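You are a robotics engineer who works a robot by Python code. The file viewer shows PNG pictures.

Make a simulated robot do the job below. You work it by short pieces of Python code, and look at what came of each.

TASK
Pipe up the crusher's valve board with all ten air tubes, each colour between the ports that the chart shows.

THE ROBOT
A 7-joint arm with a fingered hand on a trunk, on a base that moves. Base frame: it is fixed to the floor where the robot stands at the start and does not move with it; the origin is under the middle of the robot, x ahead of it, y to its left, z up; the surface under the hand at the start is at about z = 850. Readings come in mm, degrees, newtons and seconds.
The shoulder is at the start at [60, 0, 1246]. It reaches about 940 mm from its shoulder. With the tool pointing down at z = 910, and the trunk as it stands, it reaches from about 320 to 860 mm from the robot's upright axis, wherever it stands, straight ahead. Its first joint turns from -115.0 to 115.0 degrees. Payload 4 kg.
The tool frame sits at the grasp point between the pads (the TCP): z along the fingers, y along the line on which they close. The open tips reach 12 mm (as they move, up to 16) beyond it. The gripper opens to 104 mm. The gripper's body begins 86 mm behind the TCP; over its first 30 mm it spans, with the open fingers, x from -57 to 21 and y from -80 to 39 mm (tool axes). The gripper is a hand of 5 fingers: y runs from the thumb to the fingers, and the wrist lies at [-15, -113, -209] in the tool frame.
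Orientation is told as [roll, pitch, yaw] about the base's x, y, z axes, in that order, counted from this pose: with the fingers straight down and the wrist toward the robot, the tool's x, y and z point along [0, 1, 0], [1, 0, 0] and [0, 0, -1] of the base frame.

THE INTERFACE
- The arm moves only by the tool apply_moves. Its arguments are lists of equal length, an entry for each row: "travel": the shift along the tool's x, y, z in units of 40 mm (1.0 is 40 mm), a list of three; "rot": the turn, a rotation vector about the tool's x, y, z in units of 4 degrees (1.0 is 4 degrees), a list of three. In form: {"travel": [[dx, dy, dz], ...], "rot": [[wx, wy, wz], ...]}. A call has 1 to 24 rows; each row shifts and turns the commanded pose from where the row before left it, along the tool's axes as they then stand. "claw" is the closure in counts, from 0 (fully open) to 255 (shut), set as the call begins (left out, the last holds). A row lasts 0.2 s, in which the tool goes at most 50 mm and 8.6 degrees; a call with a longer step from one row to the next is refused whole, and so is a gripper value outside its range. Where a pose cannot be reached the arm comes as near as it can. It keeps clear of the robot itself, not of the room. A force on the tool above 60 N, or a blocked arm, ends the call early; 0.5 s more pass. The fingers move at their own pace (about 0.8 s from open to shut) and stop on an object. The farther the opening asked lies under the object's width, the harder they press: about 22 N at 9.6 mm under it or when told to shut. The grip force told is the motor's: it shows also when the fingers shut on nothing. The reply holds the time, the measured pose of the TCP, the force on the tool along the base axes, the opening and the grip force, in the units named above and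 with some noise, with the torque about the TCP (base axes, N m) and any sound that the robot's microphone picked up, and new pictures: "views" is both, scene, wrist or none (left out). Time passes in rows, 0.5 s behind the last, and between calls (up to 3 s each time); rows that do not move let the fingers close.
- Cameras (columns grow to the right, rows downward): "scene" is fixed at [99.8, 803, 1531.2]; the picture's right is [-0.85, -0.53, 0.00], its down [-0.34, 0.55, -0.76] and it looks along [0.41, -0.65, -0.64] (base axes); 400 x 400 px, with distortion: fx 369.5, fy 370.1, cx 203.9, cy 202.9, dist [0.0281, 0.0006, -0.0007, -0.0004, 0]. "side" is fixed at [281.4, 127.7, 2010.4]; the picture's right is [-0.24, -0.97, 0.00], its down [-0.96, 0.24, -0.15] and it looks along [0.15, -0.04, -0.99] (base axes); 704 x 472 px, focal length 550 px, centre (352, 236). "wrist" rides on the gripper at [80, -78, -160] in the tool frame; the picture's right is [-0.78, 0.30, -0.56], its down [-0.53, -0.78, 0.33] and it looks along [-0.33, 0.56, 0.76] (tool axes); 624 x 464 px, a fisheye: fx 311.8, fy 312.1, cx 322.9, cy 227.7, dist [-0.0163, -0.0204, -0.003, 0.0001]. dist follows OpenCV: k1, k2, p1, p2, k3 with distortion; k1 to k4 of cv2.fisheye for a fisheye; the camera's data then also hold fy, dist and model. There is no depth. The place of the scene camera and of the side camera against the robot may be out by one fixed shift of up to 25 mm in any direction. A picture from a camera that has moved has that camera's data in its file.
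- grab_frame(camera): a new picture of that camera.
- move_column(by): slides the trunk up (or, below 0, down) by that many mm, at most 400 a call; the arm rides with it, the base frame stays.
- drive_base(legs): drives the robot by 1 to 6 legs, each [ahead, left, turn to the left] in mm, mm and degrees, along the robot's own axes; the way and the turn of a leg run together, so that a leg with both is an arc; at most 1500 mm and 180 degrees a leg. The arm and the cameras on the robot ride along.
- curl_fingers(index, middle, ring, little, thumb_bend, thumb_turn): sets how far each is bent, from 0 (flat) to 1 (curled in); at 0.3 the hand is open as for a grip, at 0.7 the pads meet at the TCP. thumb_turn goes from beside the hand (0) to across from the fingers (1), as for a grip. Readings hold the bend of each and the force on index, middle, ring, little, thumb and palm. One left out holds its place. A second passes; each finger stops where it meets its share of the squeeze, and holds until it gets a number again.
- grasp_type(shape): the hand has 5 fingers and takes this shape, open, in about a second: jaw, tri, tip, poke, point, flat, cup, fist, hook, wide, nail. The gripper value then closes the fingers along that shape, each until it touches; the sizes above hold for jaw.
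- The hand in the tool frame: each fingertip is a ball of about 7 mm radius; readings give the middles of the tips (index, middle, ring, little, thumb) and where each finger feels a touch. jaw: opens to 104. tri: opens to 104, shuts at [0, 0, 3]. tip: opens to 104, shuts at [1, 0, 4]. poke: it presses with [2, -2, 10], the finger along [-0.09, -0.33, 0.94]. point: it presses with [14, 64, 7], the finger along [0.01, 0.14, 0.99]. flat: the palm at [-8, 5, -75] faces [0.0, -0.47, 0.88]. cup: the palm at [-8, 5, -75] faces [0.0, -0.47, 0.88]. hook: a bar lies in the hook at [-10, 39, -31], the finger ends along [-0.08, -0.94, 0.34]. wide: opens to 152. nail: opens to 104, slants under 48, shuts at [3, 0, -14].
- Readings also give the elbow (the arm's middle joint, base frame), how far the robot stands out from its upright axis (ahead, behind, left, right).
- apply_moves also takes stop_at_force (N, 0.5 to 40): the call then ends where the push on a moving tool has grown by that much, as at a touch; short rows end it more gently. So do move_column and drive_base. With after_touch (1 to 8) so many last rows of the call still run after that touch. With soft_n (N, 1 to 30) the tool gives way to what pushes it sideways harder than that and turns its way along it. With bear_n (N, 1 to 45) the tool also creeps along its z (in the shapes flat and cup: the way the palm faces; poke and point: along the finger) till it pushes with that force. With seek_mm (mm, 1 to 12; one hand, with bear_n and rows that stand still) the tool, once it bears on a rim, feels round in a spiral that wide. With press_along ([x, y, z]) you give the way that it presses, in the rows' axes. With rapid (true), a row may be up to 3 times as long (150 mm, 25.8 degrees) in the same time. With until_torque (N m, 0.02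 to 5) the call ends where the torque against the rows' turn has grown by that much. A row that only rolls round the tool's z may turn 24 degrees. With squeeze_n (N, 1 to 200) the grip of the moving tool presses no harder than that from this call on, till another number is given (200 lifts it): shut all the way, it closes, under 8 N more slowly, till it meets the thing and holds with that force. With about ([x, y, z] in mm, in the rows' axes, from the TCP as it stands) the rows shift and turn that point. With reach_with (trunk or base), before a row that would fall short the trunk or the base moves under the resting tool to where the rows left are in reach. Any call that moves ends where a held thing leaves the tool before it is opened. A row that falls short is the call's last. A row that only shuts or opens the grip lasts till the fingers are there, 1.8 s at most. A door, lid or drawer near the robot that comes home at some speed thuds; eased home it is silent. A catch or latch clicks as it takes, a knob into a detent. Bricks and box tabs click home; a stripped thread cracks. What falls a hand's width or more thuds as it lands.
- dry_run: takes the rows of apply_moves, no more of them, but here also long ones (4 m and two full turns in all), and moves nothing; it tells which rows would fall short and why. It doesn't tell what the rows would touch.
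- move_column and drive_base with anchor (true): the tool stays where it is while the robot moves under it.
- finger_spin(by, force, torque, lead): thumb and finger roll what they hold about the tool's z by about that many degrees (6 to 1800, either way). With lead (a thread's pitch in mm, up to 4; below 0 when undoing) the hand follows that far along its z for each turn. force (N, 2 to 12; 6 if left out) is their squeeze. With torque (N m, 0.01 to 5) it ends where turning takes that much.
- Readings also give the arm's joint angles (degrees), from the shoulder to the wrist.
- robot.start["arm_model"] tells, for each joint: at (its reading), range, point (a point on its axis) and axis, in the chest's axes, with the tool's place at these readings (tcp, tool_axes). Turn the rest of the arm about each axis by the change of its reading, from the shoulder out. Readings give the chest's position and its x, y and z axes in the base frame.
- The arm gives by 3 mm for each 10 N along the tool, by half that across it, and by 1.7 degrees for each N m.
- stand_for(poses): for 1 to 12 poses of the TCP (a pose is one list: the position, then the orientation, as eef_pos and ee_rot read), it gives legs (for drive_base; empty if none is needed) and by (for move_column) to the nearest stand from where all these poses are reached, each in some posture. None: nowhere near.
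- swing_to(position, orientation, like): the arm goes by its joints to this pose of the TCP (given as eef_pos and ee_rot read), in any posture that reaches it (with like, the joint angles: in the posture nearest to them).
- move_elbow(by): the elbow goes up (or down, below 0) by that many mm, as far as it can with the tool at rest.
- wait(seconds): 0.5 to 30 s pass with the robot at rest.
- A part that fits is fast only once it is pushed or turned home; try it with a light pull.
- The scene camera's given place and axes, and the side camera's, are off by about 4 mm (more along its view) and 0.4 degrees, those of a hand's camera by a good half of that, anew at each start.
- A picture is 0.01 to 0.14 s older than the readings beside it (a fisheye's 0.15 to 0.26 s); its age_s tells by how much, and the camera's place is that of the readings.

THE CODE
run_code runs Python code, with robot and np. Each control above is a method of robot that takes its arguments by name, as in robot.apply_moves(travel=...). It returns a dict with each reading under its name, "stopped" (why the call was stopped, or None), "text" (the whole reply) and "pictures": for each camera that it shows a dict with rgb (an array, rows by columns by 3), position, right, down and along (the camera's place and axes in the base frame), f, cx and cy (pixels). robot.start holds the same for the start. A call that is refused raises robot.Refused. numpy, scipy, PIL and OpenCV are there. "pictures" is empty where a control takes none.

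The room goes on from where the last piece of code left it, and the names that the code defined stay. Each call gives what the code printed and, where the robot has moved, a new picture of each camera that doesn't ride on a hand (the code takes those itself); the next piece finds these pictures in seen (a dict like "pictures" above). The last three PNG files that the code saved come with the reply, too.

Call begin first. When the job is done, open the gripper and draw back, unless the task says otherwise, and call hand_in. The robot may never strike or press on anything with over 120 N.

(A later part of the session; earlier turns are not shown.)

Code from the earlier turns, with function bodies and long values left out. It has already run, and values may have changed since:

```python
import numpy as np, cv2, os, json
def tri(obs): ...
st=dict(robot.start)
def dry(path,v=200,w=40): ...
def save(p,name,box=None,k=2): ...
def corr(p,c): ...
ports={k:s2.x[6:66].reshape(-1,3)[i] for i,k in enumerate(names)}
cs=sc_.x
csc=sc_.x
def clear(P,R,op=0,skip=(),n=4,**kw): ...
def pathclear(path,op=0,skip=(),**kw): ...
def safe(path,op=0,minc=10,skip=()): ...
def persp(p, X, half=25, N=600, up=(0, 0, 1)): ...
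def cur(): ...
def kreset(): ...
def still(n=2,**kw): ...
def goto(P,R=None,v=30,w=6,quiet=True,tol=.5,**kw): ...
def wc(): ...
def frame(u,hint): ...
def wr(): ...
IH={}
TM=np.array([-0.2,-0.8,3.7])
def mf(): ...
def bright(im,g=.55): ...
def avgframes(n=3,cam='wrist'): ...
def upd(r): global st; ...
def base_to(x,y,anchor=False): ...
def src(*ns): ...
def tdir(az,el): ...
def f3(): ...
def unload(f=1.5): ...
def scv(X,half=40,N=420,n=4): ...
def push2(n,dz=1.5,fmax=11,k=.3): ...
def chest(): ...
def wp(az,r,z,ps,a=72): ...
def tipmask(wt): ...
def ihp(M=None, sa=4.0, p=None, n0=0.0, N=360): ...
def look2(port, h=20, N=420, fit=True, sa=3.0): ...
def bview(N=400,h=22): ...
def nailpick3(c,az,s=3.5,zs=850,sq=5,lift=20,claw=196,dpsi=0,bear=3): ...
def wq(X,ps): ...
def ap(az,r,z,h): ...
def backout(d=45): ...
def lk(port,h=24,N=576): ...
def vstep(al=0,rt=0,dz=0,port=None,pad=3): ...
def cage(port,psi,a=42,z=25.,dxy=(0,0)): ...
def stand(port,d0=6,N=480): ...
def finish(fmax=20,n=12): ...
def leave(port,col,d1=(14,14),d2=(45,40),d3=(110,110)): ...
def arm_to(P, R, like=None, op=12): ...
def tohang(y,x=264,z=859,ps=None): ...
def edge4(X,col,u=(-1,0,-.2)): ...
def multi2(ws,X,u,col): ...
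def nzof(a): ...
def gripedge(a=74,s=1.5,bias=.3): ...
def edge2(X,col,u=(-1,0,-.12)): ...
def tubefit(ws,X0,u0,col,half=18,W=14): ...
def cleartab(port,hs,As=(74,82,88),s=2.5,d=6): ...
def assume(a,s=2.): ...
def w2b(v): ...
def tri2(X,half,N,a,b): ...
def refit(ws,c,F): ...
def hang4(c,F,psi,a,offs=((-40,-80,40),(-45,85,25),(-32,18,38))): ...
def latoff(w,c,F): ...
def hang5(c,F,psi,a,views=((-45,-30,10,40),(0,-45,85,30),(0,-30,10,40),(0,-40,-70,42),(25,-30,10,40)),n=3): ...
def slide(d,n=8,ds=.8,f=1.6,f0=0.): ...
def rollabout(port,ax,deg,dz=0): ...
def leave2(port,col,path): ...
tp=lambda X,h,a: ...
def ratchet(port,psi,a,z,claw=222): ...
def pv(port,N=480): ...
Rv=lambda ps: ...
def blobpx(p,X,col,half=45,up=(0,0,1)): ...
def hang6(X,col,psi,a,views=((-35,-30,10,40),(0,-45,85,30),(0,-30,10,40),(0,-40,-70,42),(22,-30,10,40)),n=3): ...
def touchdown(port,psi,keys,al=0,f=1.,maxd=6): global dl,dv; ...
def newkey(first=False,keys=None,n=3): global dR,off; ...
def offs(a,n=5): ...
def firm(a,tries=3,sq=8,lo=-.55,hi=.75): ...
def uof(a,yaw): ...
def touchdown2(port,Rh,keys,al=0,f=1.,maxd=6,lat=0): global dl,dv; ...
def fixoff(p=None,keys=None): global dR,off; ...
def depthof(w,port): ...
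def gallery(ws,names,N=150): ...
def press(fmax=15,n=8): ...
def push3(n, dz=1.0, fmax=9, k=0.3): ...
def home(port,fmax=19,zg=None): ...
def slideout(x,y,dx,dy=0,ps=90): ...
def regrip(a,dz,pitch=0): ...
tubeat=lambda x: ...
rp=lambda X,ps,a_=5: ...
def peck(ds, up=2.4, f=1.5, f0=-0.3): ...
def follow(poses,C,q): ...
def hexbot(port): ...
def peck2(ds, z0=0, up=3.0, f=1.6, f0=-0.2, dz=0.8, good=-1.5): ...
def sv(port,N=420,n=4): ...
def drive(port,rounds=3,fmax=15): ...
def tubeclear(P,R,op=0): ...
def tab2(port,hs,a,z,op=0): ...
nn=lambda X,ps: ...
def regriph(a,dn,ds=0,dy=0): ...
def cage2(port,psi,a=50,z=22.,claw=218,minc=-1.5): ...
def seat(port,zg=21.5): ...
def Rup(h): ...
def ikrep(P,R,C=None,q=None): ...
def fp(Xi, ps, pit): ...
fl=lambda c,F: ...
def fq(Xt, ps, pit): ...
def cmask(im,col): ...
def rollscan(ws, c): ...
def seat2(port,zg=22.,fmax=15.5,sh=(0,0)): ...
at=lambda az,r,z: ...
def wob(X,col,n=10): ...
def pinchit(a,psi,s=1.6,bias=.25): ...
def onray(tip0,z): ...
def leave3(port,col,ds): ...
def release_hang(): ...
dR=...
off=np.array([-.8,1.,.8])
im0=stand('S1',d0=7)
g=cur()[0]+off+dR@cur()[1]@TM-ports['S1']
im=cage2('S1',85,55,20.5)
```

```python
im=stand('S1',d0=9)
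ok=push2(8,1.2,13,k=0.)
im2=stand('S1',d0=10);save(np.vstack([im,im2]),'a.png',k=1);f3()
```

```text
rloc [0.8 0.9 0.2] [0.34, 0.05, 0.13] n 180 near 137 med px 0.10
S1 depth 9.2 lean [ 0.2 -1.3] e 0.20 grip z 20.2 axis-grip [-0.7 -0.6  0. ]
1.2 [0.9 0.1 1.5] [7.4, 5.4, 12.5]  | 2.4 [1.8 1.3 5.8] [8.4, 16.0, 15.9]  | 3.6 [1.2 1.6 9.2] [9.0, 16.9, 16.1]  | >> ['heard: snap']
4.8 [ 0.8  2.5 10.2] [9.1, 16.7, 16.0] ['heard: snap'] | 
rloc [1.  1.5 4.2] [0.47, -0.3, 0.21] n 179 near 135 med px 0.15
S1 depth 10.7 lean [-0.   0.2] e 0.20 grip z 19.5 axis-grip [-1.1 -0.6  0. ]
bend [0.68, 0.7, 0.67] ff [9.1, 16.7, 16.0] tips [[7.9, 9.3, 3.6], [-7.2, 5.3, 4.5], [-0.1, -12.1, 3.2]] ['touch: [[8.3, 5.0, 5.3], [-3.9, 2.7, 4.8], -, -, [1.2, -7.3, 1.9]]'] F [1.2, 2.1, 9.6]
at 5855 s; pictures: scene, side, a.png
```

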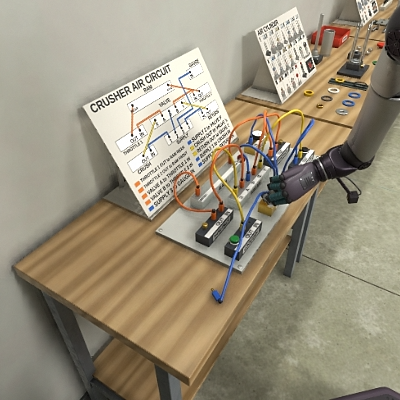

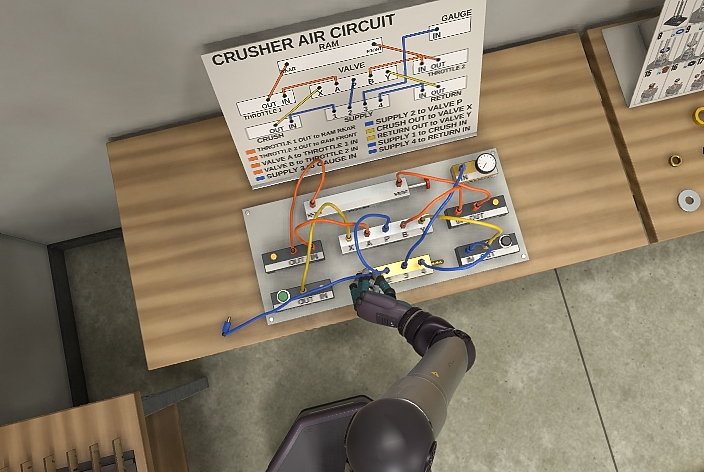

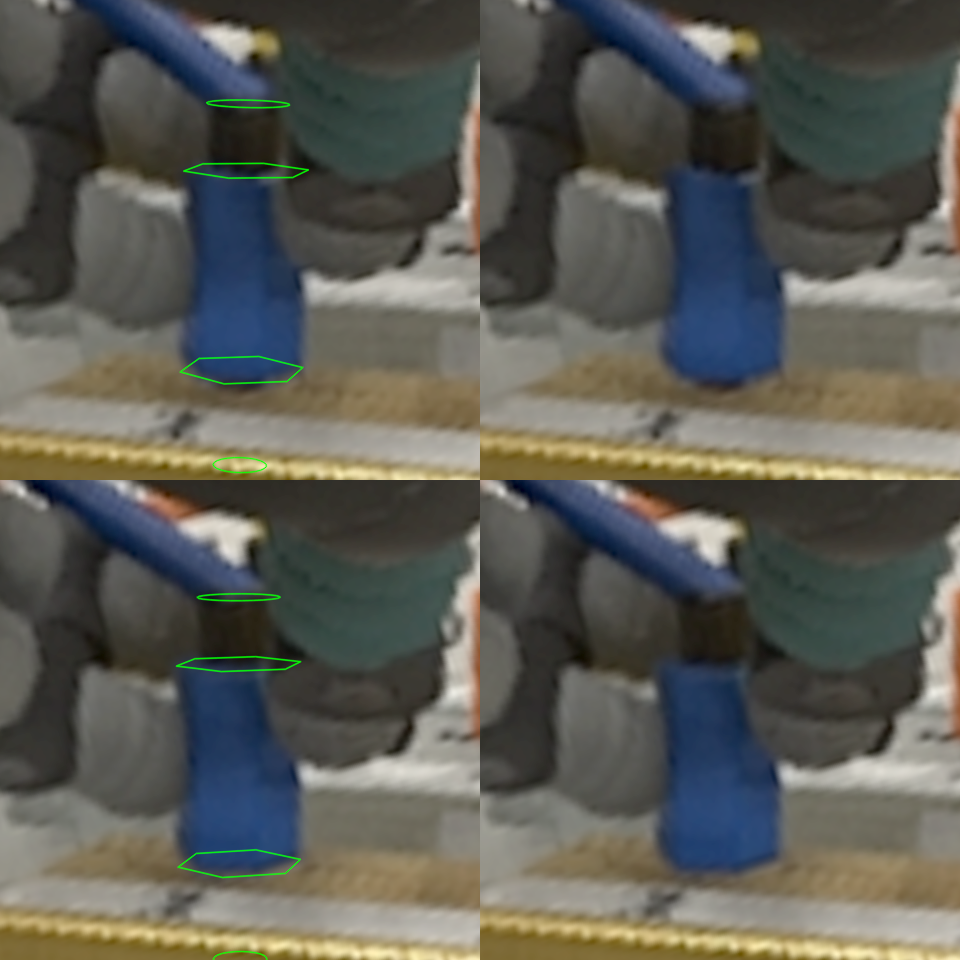

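```python
push2(2,1.0,14,k=0.)
leave3('S1','b',[np.array([-14,0,10.]),np.array([-45,0,25.]),np.array([-110,0,70.])])
print(cur()[0],mf())
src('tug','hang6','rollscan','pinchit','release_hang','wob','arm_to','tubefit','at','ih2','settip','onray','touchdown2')
```

```text
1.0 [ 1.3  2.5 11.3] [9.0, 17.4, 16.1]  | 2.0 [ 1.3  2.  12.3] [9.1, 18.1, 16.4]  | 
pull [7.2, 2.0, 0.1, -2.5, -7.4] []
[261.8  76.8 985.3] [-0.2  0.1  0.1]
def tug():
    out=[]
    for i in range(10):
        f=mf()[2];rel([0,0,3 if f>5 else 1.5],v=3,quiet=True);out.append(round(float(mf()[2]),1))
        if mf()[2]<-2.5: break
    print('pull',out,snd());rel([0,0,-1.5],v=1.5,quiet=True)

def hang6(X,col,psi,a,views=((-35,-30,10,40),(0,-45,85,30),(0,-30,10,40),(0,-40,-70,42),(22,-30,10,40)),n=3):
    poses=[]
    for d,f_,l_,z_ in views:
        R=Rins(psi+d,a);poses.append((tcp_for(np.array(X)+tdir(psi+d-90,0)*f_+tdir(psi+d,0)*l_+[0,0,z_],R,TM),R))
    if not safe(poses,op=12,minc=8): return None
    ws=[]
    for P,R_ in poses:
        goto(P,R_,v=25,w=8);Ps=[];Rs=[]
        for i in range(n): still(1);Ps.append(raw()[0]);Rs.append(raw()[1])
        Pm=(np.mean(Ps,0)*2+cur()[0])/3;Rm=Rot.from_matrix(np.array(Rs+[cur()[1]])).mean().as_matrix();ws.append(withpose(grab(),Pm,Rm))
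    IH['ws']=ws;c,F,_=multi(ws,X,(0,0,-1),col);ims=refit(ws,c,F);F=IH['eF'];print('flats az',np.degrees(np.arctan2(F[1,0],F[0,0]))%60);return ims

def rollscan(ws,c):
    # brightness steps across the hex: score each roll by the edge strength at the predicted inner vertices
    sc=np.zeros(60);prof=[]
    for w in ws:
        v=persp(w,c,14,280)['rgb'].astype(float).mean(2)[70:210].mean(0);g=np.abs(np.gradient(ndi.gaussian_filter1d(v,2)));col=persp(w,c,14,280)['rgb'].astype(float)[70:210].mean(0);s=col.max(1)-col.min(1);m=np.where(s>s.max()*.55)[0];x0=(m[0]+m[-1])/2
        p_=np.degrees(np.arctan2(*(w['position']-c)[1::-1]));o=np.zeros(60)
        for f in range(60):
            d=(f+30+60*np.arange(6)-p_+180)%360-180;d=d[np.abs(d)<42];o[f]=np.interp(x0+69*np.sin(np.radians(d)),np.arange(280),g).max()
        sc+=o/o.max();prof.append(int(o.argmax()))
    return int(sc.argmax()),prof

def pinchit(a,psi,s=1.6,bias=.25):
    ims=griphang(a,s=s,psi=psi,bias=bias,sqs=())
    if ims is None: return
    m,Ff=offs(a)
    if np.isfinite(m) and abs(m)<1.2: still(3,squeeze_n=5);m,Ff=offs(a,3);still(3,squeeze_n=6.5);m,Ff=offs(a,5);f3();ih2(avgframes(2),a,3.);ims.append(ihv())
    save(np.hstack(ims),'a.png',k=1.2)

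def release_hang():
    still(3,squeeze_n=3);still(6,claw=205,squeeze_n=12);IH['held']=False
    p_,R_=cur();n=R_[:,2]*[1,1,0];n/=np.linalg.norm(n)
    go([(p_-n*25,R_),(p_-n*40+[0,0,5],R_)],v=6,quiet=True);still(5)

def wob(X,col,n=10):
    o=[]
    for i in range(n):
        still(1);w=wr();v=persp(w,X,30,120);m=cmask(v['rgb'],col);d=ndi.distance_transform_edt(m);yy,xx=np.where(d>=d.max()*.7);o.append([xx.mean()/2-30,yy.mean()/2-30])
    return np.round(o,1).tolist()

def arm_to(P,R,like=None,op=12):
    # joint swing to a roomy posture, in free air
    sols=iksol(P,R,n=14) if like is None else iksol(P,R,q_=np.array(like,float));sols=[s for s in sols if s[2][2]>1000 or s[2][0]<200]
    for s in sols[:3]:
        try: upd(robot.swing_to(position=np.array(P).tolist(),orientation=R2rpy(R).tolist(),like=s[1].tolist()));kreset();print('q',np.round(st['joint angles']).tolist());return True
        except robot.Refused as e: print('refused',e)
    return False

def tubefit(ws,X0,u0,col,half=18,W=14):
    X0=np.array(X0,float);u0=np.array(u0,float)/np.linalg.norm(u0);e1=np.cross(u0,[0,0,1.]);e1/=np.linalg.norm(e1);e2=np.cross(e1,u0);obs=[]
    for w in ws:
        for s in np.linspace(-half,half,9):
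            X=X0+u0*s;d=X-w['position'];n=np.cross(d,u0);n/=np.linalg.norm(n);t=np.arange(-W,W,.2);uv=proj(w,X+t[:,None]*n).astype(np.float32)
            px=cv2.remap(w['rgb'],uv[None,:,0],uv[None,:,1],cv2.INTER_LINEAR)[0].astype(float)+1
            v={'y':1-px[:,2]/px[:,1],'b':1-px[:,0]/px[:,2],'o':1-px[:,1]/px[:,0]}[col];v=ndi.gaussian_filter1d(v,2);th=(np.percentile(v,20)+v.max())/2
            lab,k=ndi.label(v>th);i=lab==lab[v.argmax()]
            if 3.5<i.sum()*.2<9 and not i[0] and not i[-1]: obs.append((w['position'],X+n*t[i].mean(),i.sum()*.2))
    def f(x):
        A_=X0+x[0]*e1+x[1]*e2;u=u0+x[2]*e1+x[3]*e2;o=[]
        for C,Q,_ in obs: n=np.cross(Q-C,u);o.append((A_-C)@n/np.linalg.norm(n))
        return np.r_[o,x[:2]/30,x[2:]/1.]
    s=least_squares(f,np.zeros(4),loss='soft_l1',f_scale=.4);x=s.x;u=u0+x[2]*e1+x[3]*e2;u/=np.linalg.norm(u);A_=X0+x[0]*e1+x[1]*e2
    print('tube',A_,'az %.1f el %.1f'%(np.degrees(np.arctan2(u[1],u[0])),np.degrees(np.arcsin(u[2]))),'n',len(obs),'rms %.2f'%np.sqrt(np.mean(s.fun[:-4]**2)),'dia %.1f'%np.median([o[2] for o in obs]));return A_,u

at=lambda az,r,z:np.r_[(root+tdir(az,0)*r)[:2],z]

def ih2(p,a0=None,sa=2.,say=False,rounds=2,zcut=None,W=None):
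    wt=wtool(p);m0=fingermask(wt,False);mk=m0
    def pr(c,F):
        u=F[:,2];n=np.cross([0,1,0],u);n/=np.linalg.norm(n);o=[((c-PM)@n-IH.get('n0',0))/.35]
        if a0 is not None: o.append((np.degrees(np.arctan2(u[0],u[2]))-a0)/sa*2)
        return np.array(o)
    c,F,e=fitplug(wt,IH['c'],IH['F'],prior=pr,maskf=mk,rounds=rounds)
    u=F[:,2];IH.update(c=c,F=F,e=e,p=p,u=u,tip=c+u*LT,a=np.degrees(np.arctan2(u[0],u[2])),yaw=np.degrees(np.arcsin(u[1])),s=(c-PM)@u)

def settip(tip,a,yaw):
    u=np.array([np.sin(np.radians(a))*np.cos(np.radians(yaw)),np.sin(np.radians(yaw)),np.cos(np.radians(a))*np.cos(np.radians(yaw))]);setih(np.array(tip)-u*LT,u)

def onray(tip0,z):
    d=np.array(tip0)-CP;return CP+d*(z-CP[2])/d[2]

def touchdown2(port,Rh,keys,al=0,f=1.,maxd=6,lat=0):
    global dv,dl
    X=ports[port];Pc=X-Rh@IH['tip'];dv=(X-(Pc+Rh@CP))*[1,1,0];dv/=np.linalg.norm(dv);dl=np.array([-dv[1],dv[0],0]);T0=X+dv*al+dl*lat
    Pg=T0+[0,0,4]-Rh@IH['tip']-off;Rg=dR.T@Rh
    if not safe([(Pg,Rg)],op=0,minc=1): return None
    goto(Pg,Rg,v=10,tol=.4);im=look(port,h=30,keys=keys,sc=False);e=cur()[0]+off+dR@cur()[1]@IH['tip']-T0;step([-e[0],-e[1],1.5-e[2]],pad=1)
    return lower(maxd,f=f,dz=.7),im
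at 5870 s; pictures: scene, side
```

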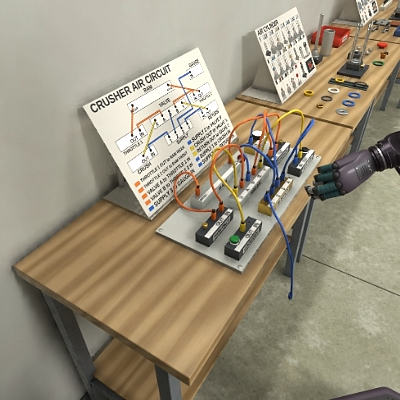

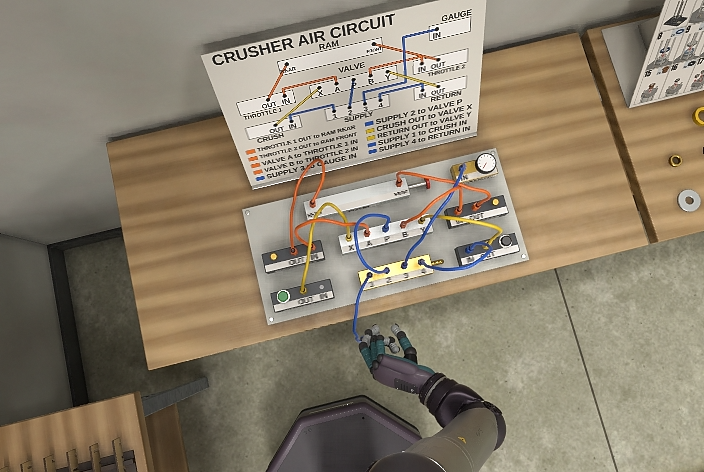

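```python
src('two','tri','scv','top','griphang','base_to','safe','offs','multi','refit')
goto(cur()[0]+[-30,-20,40],cur()[1],v=15)
upd(robot.wait(seconds=8));kreset()
a=avgframes(4,'scene');b=avgframes(4,'side')
from PIL import Image
A_=np.array(Image.fromarray(a['rgb'][160:330,220:340]).resize((600,850),Image.BICUBIC));B_=np.array(Image.fromarray(b['rgb'][230:400,300:420]).resize((600,850),Image.BICUBIC))
save(np.hstack([A_,B_]),'a.png',k=1);print(st['joint angles'])
```

```text
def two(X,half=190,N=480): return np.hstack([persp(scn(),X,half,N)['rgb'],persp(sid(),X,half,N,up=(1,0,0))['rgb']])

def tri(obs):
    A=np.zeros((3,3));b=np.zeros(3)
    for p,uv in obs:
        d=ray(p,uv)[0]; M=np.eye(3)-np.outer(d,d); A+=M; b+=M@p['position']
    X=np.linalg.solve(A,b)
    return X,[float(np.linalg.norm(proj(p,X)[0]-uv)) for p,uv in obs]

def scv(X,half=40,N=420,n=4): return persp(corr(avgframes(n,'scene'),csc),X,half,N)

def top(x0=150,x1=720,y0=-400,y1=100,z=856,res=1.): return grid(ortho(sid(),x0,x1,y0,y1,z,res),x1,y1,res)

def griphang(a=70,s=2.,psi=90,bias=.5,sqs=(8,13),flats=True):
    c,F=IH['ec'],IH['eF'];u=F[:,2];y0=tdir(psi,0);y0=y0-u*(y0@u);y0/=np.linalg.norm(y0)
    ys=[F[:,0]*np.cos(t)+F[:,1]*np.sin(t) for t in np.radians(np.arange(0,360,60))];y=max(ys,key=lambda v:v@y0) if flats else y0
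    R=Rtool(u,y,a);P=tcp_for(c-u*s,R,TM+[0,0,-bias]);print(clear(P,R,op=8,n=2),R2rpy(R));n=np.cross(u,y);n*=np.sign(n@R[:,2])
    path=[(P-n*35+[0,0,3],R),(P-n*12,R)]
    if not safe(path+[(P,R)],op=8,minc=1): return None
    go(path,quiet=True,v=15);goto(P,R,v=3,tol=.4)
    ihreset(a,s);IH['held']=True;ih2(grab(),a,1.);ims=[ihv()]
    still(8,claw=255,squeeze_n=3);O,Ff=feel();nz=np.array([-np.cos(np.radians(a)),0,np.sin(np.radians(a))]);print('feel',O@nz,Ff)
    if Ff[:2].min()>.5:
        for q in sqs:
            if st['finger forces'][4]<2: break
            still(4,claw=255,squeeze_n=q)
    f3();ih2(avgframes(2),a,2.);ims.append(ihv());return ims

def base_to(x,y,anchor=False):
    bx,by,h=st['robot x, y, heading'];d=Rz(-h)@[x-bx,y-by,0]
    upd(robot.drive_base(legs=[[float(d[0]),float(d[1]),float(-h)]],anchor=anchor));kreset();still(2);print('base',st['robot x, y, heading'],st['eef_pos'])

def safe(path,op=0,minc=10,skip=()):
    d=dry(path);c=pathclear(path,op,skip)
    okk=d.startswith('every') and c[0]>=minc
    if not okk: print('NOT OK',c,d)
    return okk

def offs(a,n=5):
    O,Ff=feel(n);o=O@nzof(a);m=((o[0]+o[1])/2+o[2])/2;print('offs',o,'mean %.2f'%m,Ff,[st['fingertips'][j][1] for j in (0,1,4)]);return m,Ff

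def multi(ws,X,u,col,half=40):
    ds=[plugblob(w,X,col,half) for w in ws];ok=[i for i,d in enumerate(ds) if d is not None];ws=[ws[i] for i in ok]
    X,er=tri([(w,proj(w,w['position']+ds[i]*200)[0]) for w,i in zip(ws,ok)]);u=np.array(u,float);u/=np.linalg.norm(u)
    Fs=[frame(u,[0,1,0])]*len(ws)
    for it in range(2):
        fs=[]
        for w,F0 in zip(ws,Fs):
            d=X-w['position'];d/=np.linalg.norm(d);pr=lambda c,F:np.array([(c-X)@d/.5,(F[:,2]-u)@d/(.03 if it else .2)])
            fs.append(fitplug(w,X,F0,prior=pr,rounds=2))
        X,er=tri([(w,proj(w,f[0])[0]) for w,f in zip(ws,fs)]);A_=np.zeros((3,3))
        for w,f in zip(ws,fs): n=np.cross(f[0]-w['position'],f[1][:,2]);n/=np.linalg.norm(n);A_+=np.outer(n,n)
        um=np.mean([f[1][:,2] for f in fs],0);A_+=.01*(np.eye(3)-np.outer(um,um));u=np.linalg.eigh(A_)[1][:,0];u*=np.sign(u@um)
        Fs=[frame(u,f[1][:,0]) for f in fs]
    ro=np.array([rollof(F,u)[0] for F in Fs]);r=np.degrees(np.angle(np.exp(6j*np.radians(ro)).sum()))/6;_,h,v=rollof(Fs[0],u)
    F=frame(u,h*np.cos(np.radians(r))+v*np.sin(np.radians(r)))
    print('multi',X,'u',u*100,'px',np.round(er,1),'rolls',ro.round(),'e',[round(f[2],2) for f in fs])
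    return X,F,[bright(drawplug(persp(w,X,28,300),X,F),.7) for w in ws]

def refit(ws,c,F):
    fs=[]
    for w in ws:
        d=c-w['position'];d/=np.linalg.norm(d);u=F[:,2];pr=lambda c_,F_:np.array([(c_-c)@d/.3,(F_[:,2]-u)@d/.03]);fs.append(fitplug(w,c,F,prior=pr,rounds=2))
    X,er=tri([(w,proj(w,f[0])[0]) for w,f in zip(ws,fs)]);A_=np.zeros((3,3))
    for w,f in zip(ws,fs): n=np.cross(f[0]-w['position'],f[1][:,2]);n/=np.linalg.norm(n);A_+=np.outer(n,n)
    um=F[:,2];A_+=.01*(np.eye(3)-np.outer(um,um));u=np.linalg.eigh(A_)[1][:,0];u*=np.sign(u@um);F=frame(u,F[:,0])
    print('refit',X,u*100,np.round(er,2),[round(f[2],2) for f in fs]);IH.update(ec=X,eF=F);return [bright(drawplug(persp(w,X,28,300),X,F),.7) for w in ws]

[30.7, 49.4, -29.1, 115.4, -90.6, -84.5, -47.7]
at 5883 s; pictures: scene, side, a.png
```

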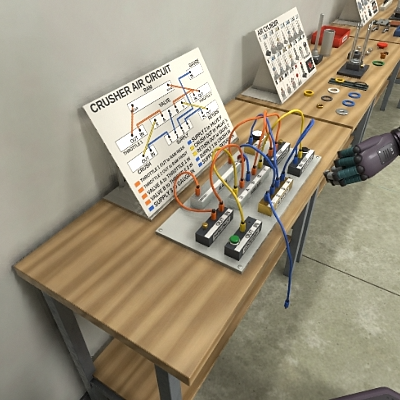

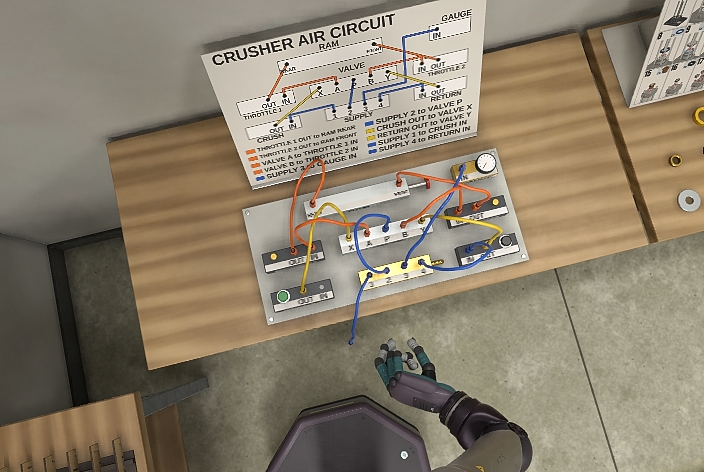

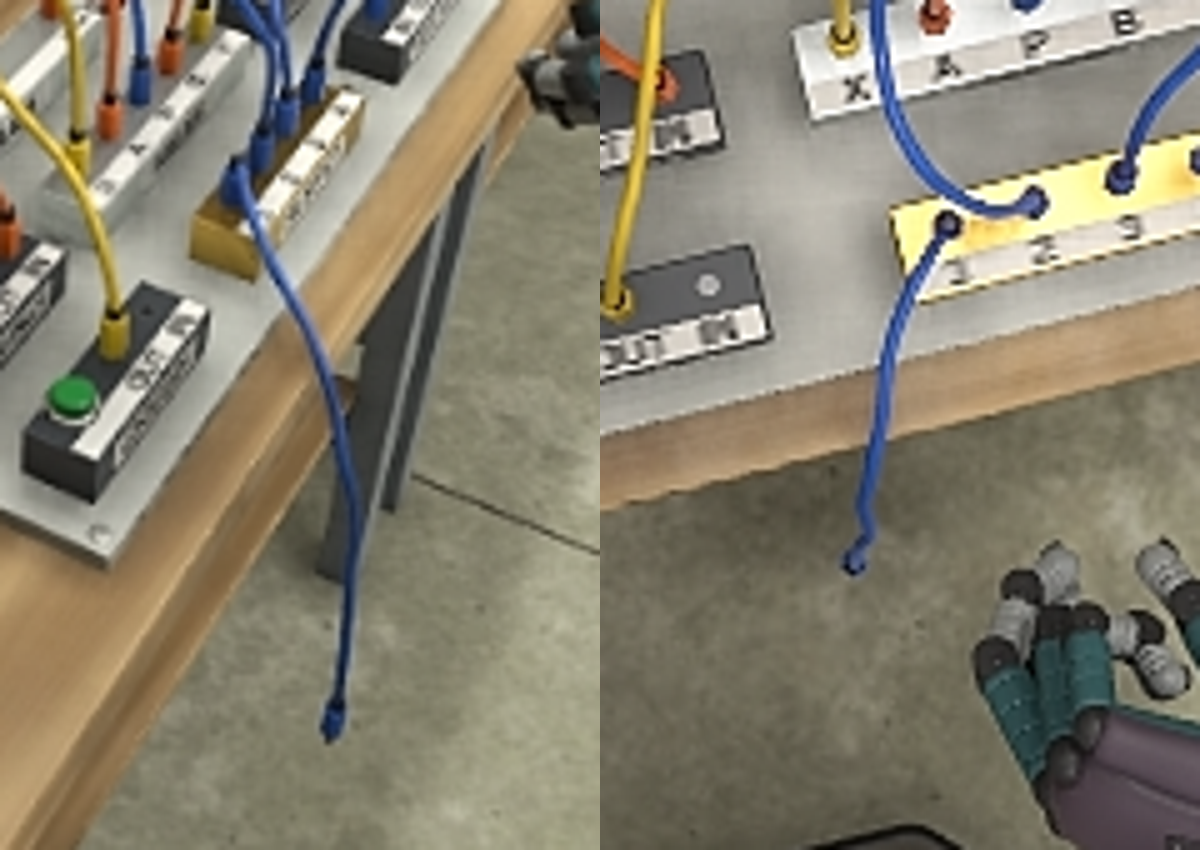

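```python
def locb():
    a=corr(avgframes(2,'scene'),csc);b=corr(avgframes(2,'side'),cs)
    def blob(p,box):
        x0,x1,y0,y1=box;im=p['rgb'][y0:y1,x0:x1].astype(float);m=(im[...,2]>im[...,0]*1.35)&(im[...,2]>50)
        yy,xx=np.where(m);k=yy>yy.max()-7;return np.array([xx[k].mean()+x0,yy[k].mean()+y0])
    ua=blob(a,(265,315,280,330));ub=blob(b,(330,372,325,360))
    return tri([(a,ua),(b,ub)])
for i in range(5):
    still(2);print(locb())
print(st['robot x, y, heading'],st['chest'] if 'chest' in st else [k for k in st])
```

```text
(array([245.7, 146. , 604.5]), [0.5693506637465114, 0.6343221983126022])
(array([245.8, 146.2, 604.7]), [0.6048751466682452, 0.674660740729009])
(array([245.7, 146.1, 605.3]), [0.6270238589829384, 0.6998742272341513])
(array([245.8, 146.2, 604.7]), [0.6048751466682452, 0.674660740729009])
(array([245.8, 146.2, 604.7]), [0.6048751466682452, 0.674660740729009])
[-209.1, 262.6, -0.0] ['stopped', 'text', 'clock', 'eef_pos', 'ee_rot', 'contact_force', 'mean force', 'wrist_torque', 'gripper_width', 'gripper_force', 'shape', 'bend', 'finger forces', 'fingertips', 'joint angles', 'elbow', "joints allow a turn about the tool's z of", 'trunk travel left (down, up)', 'robot x, y, heading', 'stands out', 'chest position', 'chest axes', 'pictures']
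at 5885 s; pictures: scene, side
```

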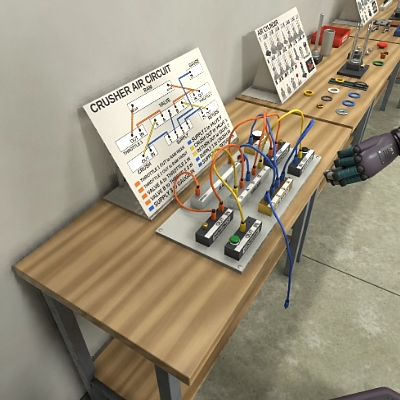

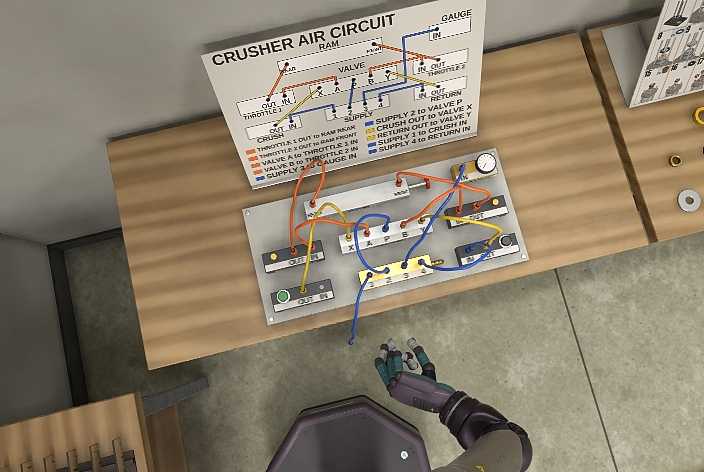

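```python
Xh=np.array([245.8,146.2,607.])
lk=[31,71,25,138,-51,-73,-118]
for by in (263,160,60,0):
    print('base y',by)
    for psi in (80,95,110):
        print('  hang',psi,ikrep(*rp(Xh,psi,82),C=[-206,by,1095],q=lk))
    print('  view',ikrep(*rp(Xh+[-38,0,40],60,78),C=[-206,by,1095],q=lk),ikrep(*rp(Xh+[-38,0,40],117,78),C=[-206,by,1095],q=lk))
    print('  mid',ikrep(*rp([170,150,800],100,80),C=[-206,by,1180],q=lk))
    print('  ins',ikrep(*tp(ports['CIN']+[0,0,30],200,80),C=[-206,by,1240],q=lk),ikrep(*tp(ports['CIN']+[0,0,22],205,50),C=[-206,by,1240],q=lk))
tab2('CIN',(170,180,190,200,210,220),80,30);tab2('CIN',(180,190,200,210,220,230),52,21,op=4)
```

```text
base y 263
  hang 80 (42, [63, 108, 10, 86, -90, -73, -100], [2, -33, 985])
  hang 95 (38, [59, 106, 7, 78, -103, -77, -88], [26, -25, 998])
  hang 110 (31, [54, 106, 3, 67, -113, -84, -78], [52, -8, 998])
  view (37, [68, 107, 12, 106, -69, -78, -118], [-23, -48, 993]) (30, [53, 97, -2, 77, -118, -85, -78], [63, -13, 1054])
  mid (37, [64, 87, 1, 102, -110, -78, -93], [7, -51, 1197])
  ins (41, [45, 80, 12, 83, -107, -74, -64], [95, 18, 1301]) (41, [24, 69, -9, 82, -107, -74, -34], [151, 128, 1364])
base y 160
  hang 80 (41, [58, 114, 16, 93, -82, -71, -114], [22, -110, 951])
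  hang 95 (45, [55, 109, 12, 87, -95, -70, -101], [45, -108, 978])
  hang 110 (40, [48, 106, 8, 80, -106, -75, -89], [79, -88, 996])
  view (33, [62, 118, 18, 109, -63, -82, -133], [0, -113, 934]) (40, [47, 97, 3, 90, -110, -75, -88], [92, -92, 1052])
  mid (39, [60, 92, 7, 113, -101, -69, -107], [27, -143, 1167])
  ins (50, [40, 80, 18, 94, -98, -65, -74], [118, -60, 1304]) (56, [22, 66, 3, 91, -105, -59, -36], [149, 40, 1384])
base y 60
  hang 80 (34, [45, 121, 21, 95, -70, -75, -126], [66, -153, 916])
  hang 95 (40, [47, 115, 18, 92, -85, -67, -114], [71, -170, 947])
  hang 110 (45, [41, 110, 14, 86, -98, -67, -99], [101, -157, 977])
  view (24, [46, 127, 26, 107, -54, -91, -141], [48, -140, 884]) (49, [41, 100, 11, 98, -101, -66, -98], [114, -165, 1033])
  mid (34, [55, 101, 14, 118, -88, -64, -123], [53, -219, 1113])
  ins (53, [34, 82, 26, 99, -87, -56, -85], [141, -133, 1289]) (56, [14, 65, 9, 96, -95, -50, -40], [161, -15, 1390])
base y 0
  hang 80 (32, [32, 123, 25, 94, -60, -80, -129], [103, -155, 905])
  hang 95 (38, [36, 117, 21, 92, -75, -70, -119], [105, -181, 934])
  hang 110 (43, [36, 112, 19, 88, -91, -64, -105], [116, -188, 962])
  view (17, [30, 129, 34, 103, -45, -98, -142], [88, -134, 873]) (52, [37, 103, 16, 100, -95, -61, -104], [126, -203, 1015])
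  mid (33, [44, 106, 18, 119, -76, -68, -132], [95, -234, 1085])
  ins (52, [28, 84, 30, 100, -78, -54, -92], [160, -163, 1279]) (55, [3, 64, 5, 97, -83, -51, -42], [168, -14, 1393])
CIN 80 30 170: -3 mid/P_COUT, 106 cur | 180: 1 mid/P_COUT, 99 thu | 190: 6 mid/P_COUT, 88 wri | 200: 9 mid/P_COUT, 67 wri | 210: 11 mid/P_COUT, 45 wri | 220: -0 cam/table, 23 wri
CIN 52 21 180: -4 mid/P_COUT, 72 wri | 190: -0 mid/P_COUT, 54 wri | 200: 4 mid/P_COUT, 36 wri | 210: 7 mid/P_COUT, 18 wri | 220: 8 ind/crush, -0 wri | 230: 8 ind/crush, -15 wri
at 5885 s; pictures: none, as the robot has not moved
```

```python
base_to(-209,160)
P,R=rp([190,146,1000],95,78)
print(ikrep(P,R,q=st['joint angles']),dry([(P,R)]),pathclear([(P,R)],op=12))
if safe([(P,R)],op=12): goto(P,R,v=30);print(np.round(st['joint angles']),st['elbow'])
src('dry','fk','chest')
```

```text
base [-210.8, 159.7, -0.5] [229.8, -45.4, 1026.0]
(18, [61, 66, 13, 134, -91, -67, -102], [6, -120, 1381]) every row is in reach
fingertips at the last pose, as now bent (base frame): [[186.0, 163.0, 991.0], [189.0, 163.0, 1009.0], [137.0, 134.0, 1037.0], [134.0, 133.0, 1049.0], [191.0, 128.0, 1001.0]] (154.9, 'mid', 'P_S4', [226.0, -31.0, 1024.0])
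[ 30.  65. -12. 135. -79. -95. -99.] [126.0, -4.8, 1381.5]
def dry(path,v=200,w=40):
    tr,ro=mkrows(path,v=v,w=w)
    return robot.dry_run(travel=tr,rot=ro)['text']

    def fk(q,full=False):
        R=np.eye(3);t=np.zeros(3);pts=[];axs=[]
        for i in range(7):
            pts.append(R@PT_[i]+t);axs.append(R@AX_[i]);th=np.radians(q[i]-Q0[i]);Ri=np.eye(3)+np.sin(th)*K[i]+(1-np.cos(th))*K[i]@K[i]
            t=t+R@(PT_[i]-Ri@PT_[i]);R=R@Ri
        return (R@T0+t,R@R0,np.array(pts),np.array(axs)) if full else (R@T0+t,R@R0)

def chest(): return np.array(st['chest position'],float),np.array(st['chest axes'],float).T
at 5891 s; pictures: scene, side
```

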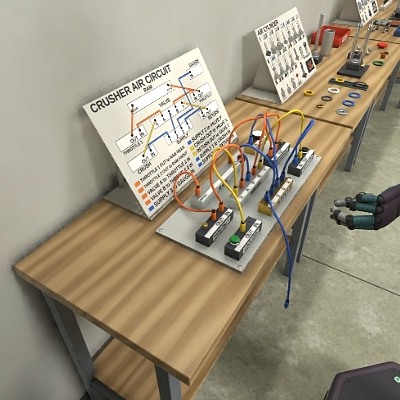

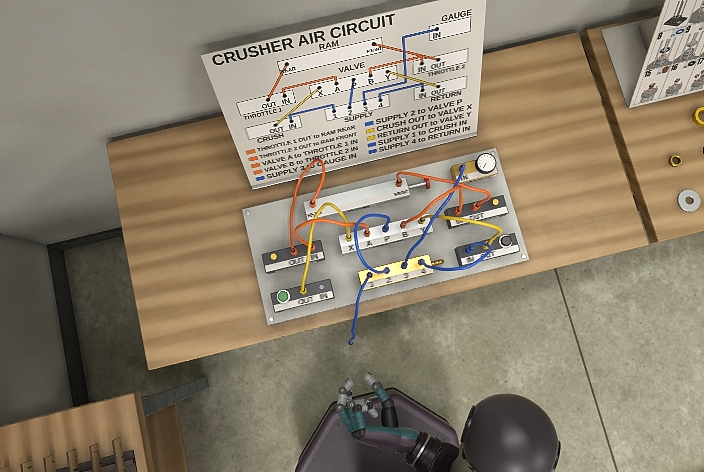

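```python
arm_to(*rp([180,146,960],95,78),like=[58,75,12,130,-91,-67,-105])
P,R=rp([170,146,800],95,78)
if safe([(P,R)],op=12):
    goto(P,R,v=30);print(np.round(st['joint angles']),st['elbow'])
    upd(robot.move_column(by=1095-chest()[0][2]));kreset();still(2);print(cur()[0],st['stopped'],chest()[0],np.round(st['joint angles']))
    still(4,claw=200)
    w=wr();save(np.hstack([bright(persp(w,Xh,60,464)['rgb'],.8),w['rgb']]),'a.png',k=1);print(wob(Xh,'b',6))
```

```text
q [60.0, 74.0, 10.0, 131.0, -92.0, -68.0, -107.0]
[  59.  101.    6.  106.  -95.  -71. -110.] [28.6, -137.6, 1170.4]
[166.2 147.  659.6] None [-207.6  158.2 1094.9] [  59.  101.    6.  106.  -95.  -70. -110.]
[[-2.7, -6.4], [-2.5, -6.1], [-2.3, -6.1], [-2.7, -6.4], [-2.6, -6.3], [-2.6, -6.2]]
at 5901 s; pictures: scene, side, a.png
```

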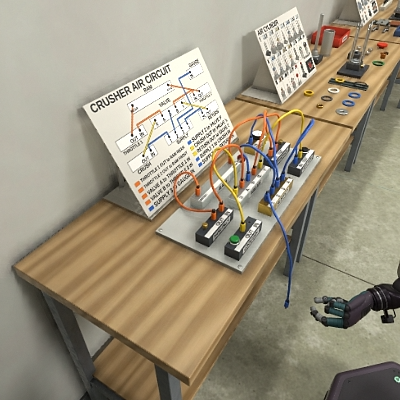

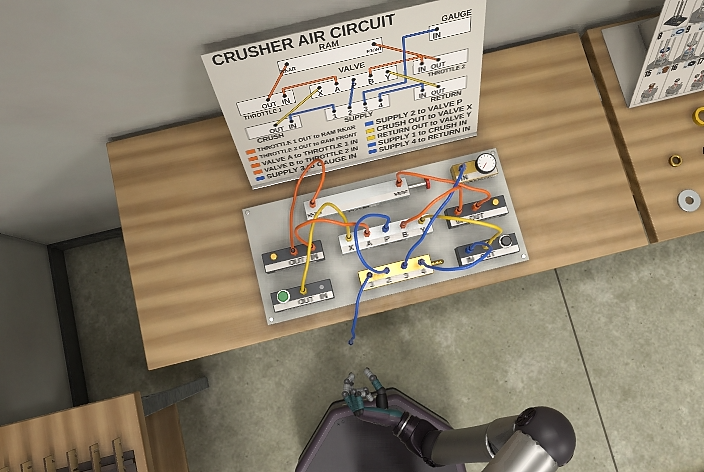

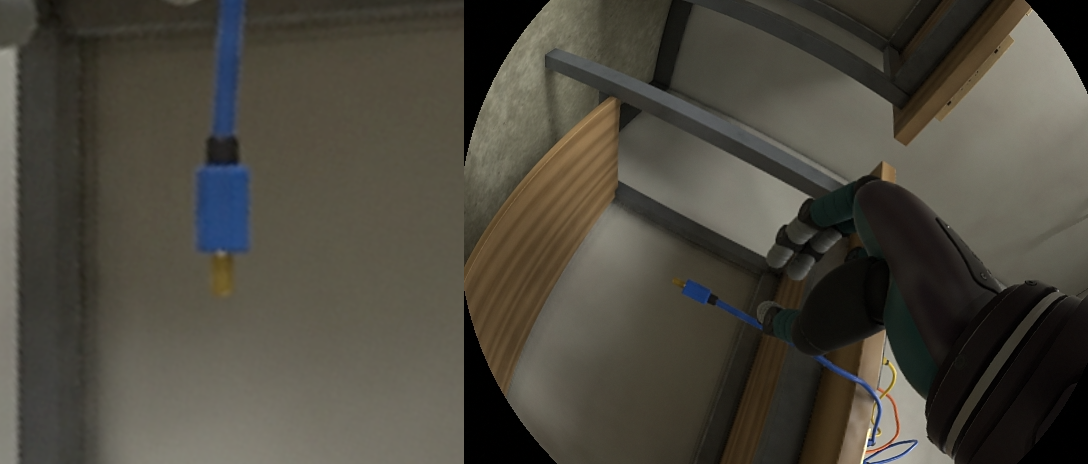

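```python
Xh=np.array([245.8,148.5,612.])
ims=hang6(Xh,'b',95,78,views=((-35,-38,10,40),(0,-50,85,30),(0,-38,10,40),(0,-48,-70,42),(22,-38,10,40)))
if ims is not None:
    save(np.hstack(ims),'a.png',k=1);print(rollscan(IH['ws'],IH['ec']))
    save(np.hstack([bright(persp(w,IH['ec'],14,280)['rgb'],.7) for w in IH['ws']]),'b.png',k=1)
```

```text
multi [244.  147.  612.3] u [  -2.4   -1.7 -100. ] px [1.1 0.8 0.6 0.5] rolls [-9. 16. 19. 17.] e [0.13, 0.04, 0.05, 0.09]
refit [244.6 147.3 612.4] [  -1.3   -1.  -100. ] [0.3 1.3 0.9 0.5 0.7] [0.06, 0.04, 0.04, 0.05, 0.1]
flats az 14.349440573831572
(11, [12, 11, 11, 31, 56])
at 5914 s; pictures: scene, side, a.png, b.png
```

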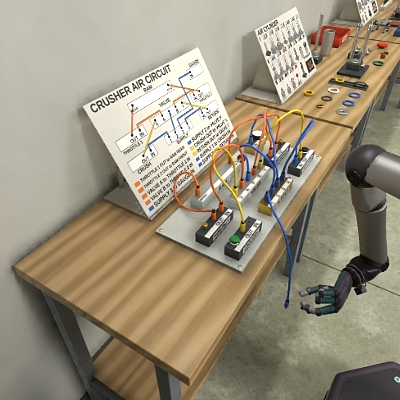

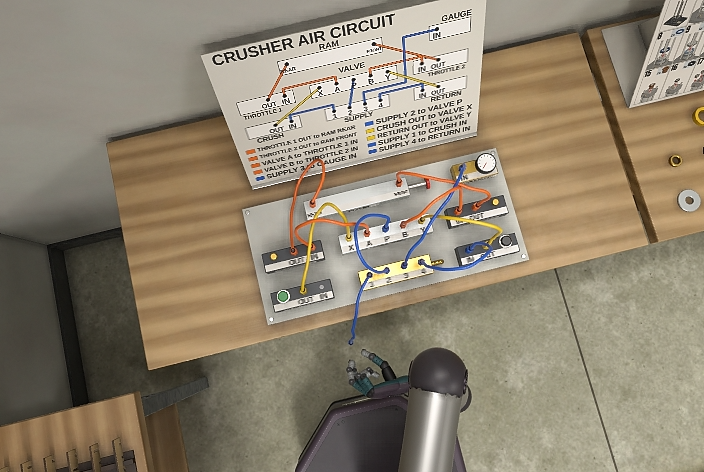

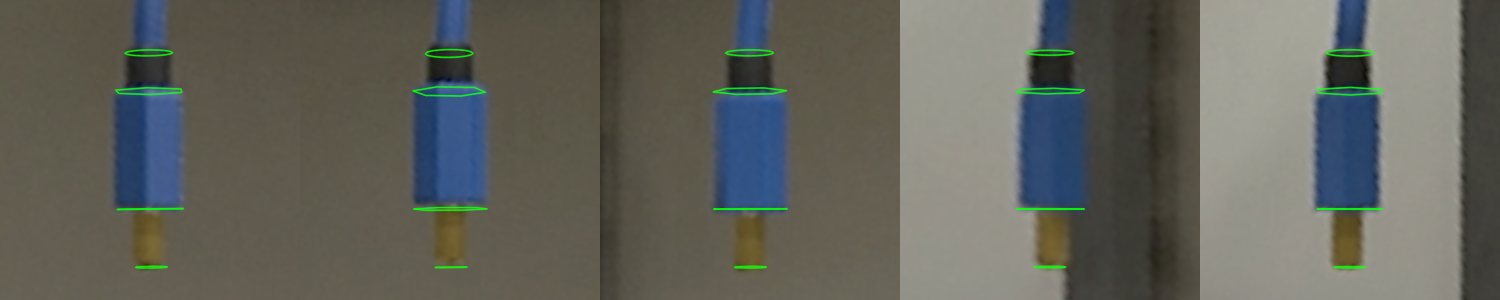

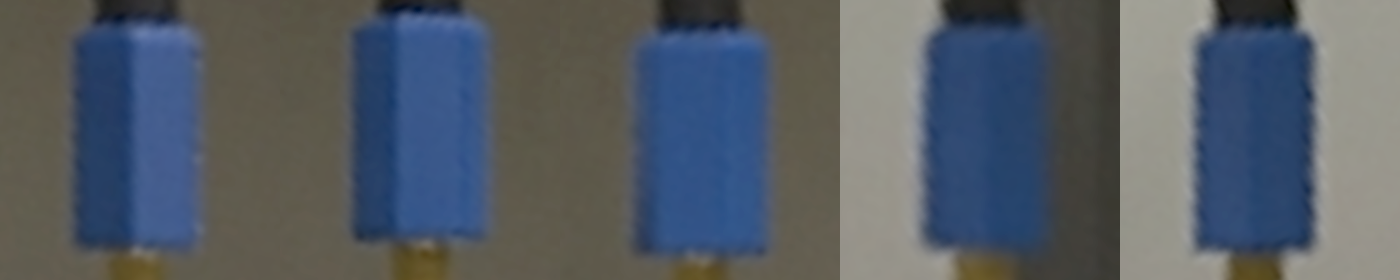

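```python
c=IH['ec'];F=IH['eF'];IH['eF']=frame(F[:,2],tdir(12.5,0))
for ps in (72.5,132.5):
    P,R=rp(c,ps,82);print(ps,ikrep(P,R,q=st['joint angles']),clear(P,R,op=8,n=2),dry([(P-tdir(ps-90,0)*35,R),(P,R)])[:60])
print(np.round(st['joint angles']))
```

```text
72.5 (38, [58, 117, 17, 96, -74, -74, -121], [18, -106, 937]) [(118.7, 'mid', 'P_COUT'), (120.6, 'index', 'P_COUT')] would fall short: row 2 (row 2: the arm would meet the robot
132.5 (28, [38, 105, 1, 66, -119, -87, -77], [120, -48, 1002]) [(118.8, 'thumb', 'P_S1'), (128.1, 'thumb', 'P_COUT')] every row is in reach
fingertips at the last pose, as now be
[ 24.  99. -16.  91. -88. -97. -92.]
at 5914 s; pictures: scene, side
```

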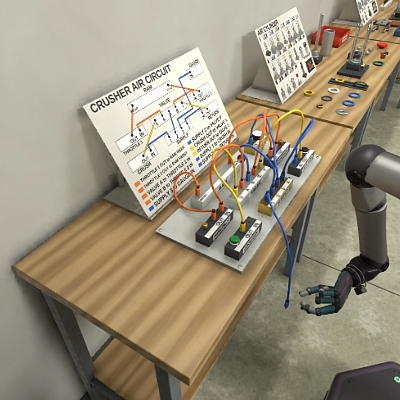

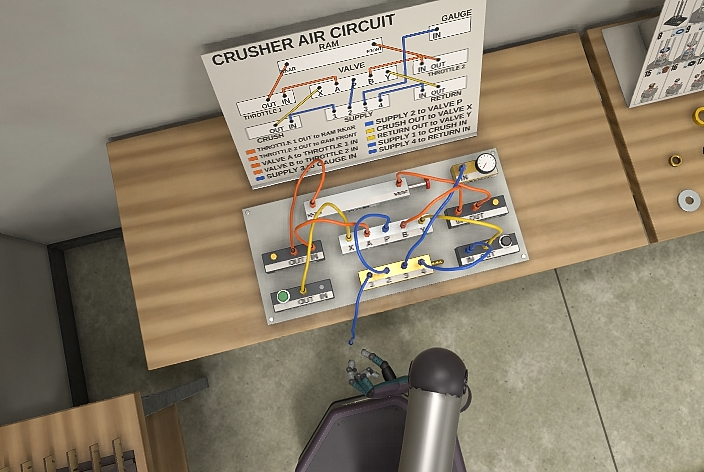

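```python
c=IH['ec'].copy();ws_old=IH['ws']
arm_to(*rp(c-tdir(35,0)*50+[0,0,40],125,78),like=[44,101,2,80,-116,-80,-82])
ims=hang6(c,'b',130,80,views=((0,-38,10,40),(0,-50,85,30),(-35,-38,10,40),(0,-48,-70,42),(2,-36,0,25)))
if ims is not None:
    save(np.hstack(ims),'a.png',k=1);print(rollscan(IH['ws'],IH['ec']),np.round(st['joint angles']))
    save(np.hstack([bright(persp(w,IH['ec'],14,280)['rgb'],.7) for w in IH['ws']]),'b.png',k=1)
```

```text
q [43.0, 95.0, -2.0, 84.0, -116.0, -82.0, -83.0]
multi [245.5 149.1 612.3] u [  -1.2   -1.4 -100. ] px [0.6 1.  0.4] rolls [18. 17. 15.] e [0.1, 0.04, 0.09]
refit [245.2 149.  612.1] [  -1.2   -1.2 -100. ] [2.1 0.3 1.3 0.3 1.2] [0.1, 0.09, 0.04, 0.09, 0.16]
flats az 13.485092526246717
(13, [11, 27, 15, 21, 12]) [  41.  100.   -1.   74. -121.  -86.  -79.]
at 5930 s; pictures: scene, side, a.png, b.png
```

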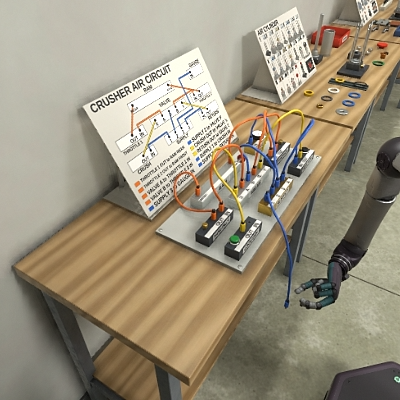

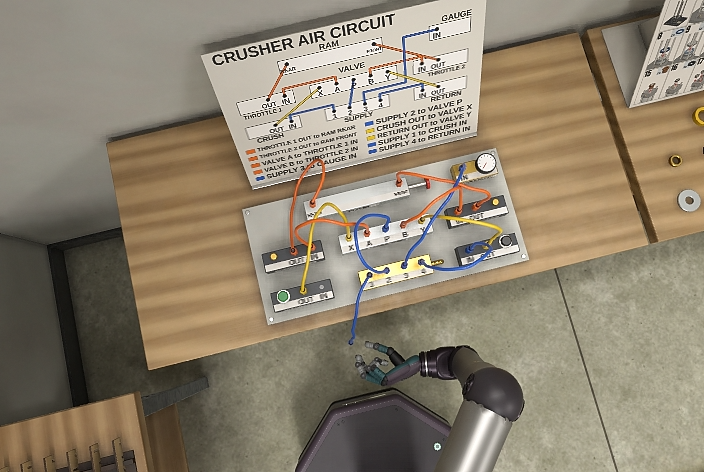

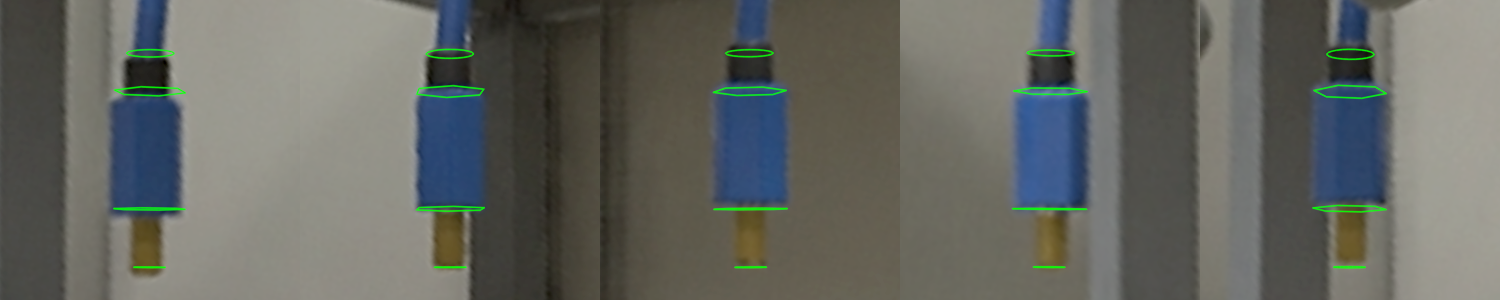

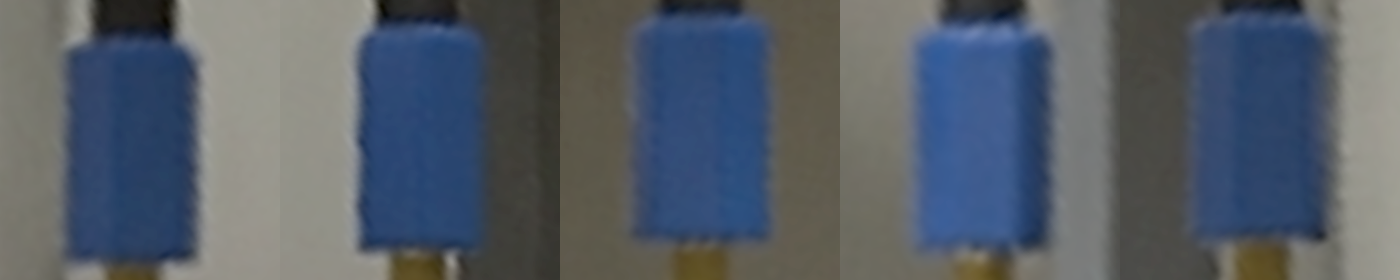

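```python
IH['ec']=np.array([245.05,148.6,612.2]);IH['eF']=frame(IH['eF'][:,2],tdir(13,0))
pinchit(82,133,s=1.5,bias=.2)
print({k:IH[k] for k in ('a','yaw','s','e','tip')})
```

```text
[(118.5, 'thumb', 'P_S1'), (126.7, 'thumb', 'P_COUT')] [-81.   0. 133.]
a 81.9 yaw 1.2 s 2.4 c [ 2.2 -1.5  3.8] tip [23.8 -1.1  6.8] e 0.11
feel [ 1.8 -2.   0.6] [1.4 1.6 2.9]
bend [0.65, 0.67, 0.65] ff [1.4, 1.6, 3.0] tips [[8.3, 13.4, 4.3], [-8.5, 12.0, 3.9], [0.6, -12.6, 3.7]] ['touch: [[8.4, 6.9, 6.1], [-8.5, 6.2, 2.0], -, -, [0.7, -7.8, 4.4]]'] F [-0.6, -0.2, 0.3]
a 81.3 yaw 2.0 s 3.0 c [ 2.9 -1.5  3.8] tip [24.4 -0.8  7.1] e 0.13
offs [ 1.3 -1.7  0.7] mean 0.25 [1.5 1.5 3. ] [13.2, 12.0, -14.0]
offs [ 1.7 -2.   1.2] mean 0.50 [2.6 1.9 4.5] [13.2, 12.0, -13.0]
offs [ 1.  -3.   2.4] mean 0.70 [3.3 2.  5.1] [13.2, 10.5, -13.0]
bend [0.67, 0.67, 0.67] ff [3.3, 2.0, 5.1] tips [[8.7, 13.2, 4.1], [-9.0, 10.5, 3.5], [0.8, -13.0, 2.9]] ['touch: [[8.0, 6.9, 5.1], [-8.1, 5.5, 0.7], -, -, [-0.3, -7.7, 4.6]]'] F [-0.8, 0.1, -0.4]
a 82.0 yaw 2.6 s 3.1 c [ 3.  -1.6  3.9] tip [24.6 -0.6  6.9] e 0.14
{'a': np.float64(81.97800022683062), 'yaw': np.float64(2.6174709238267946), 's': np.float64(3.1471340825209775), 'e': 0.14084272937020803, 'tip': array([24.6, -0.6,  6.9])}
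at 5940 s; pictures: scene, side, a.png
```

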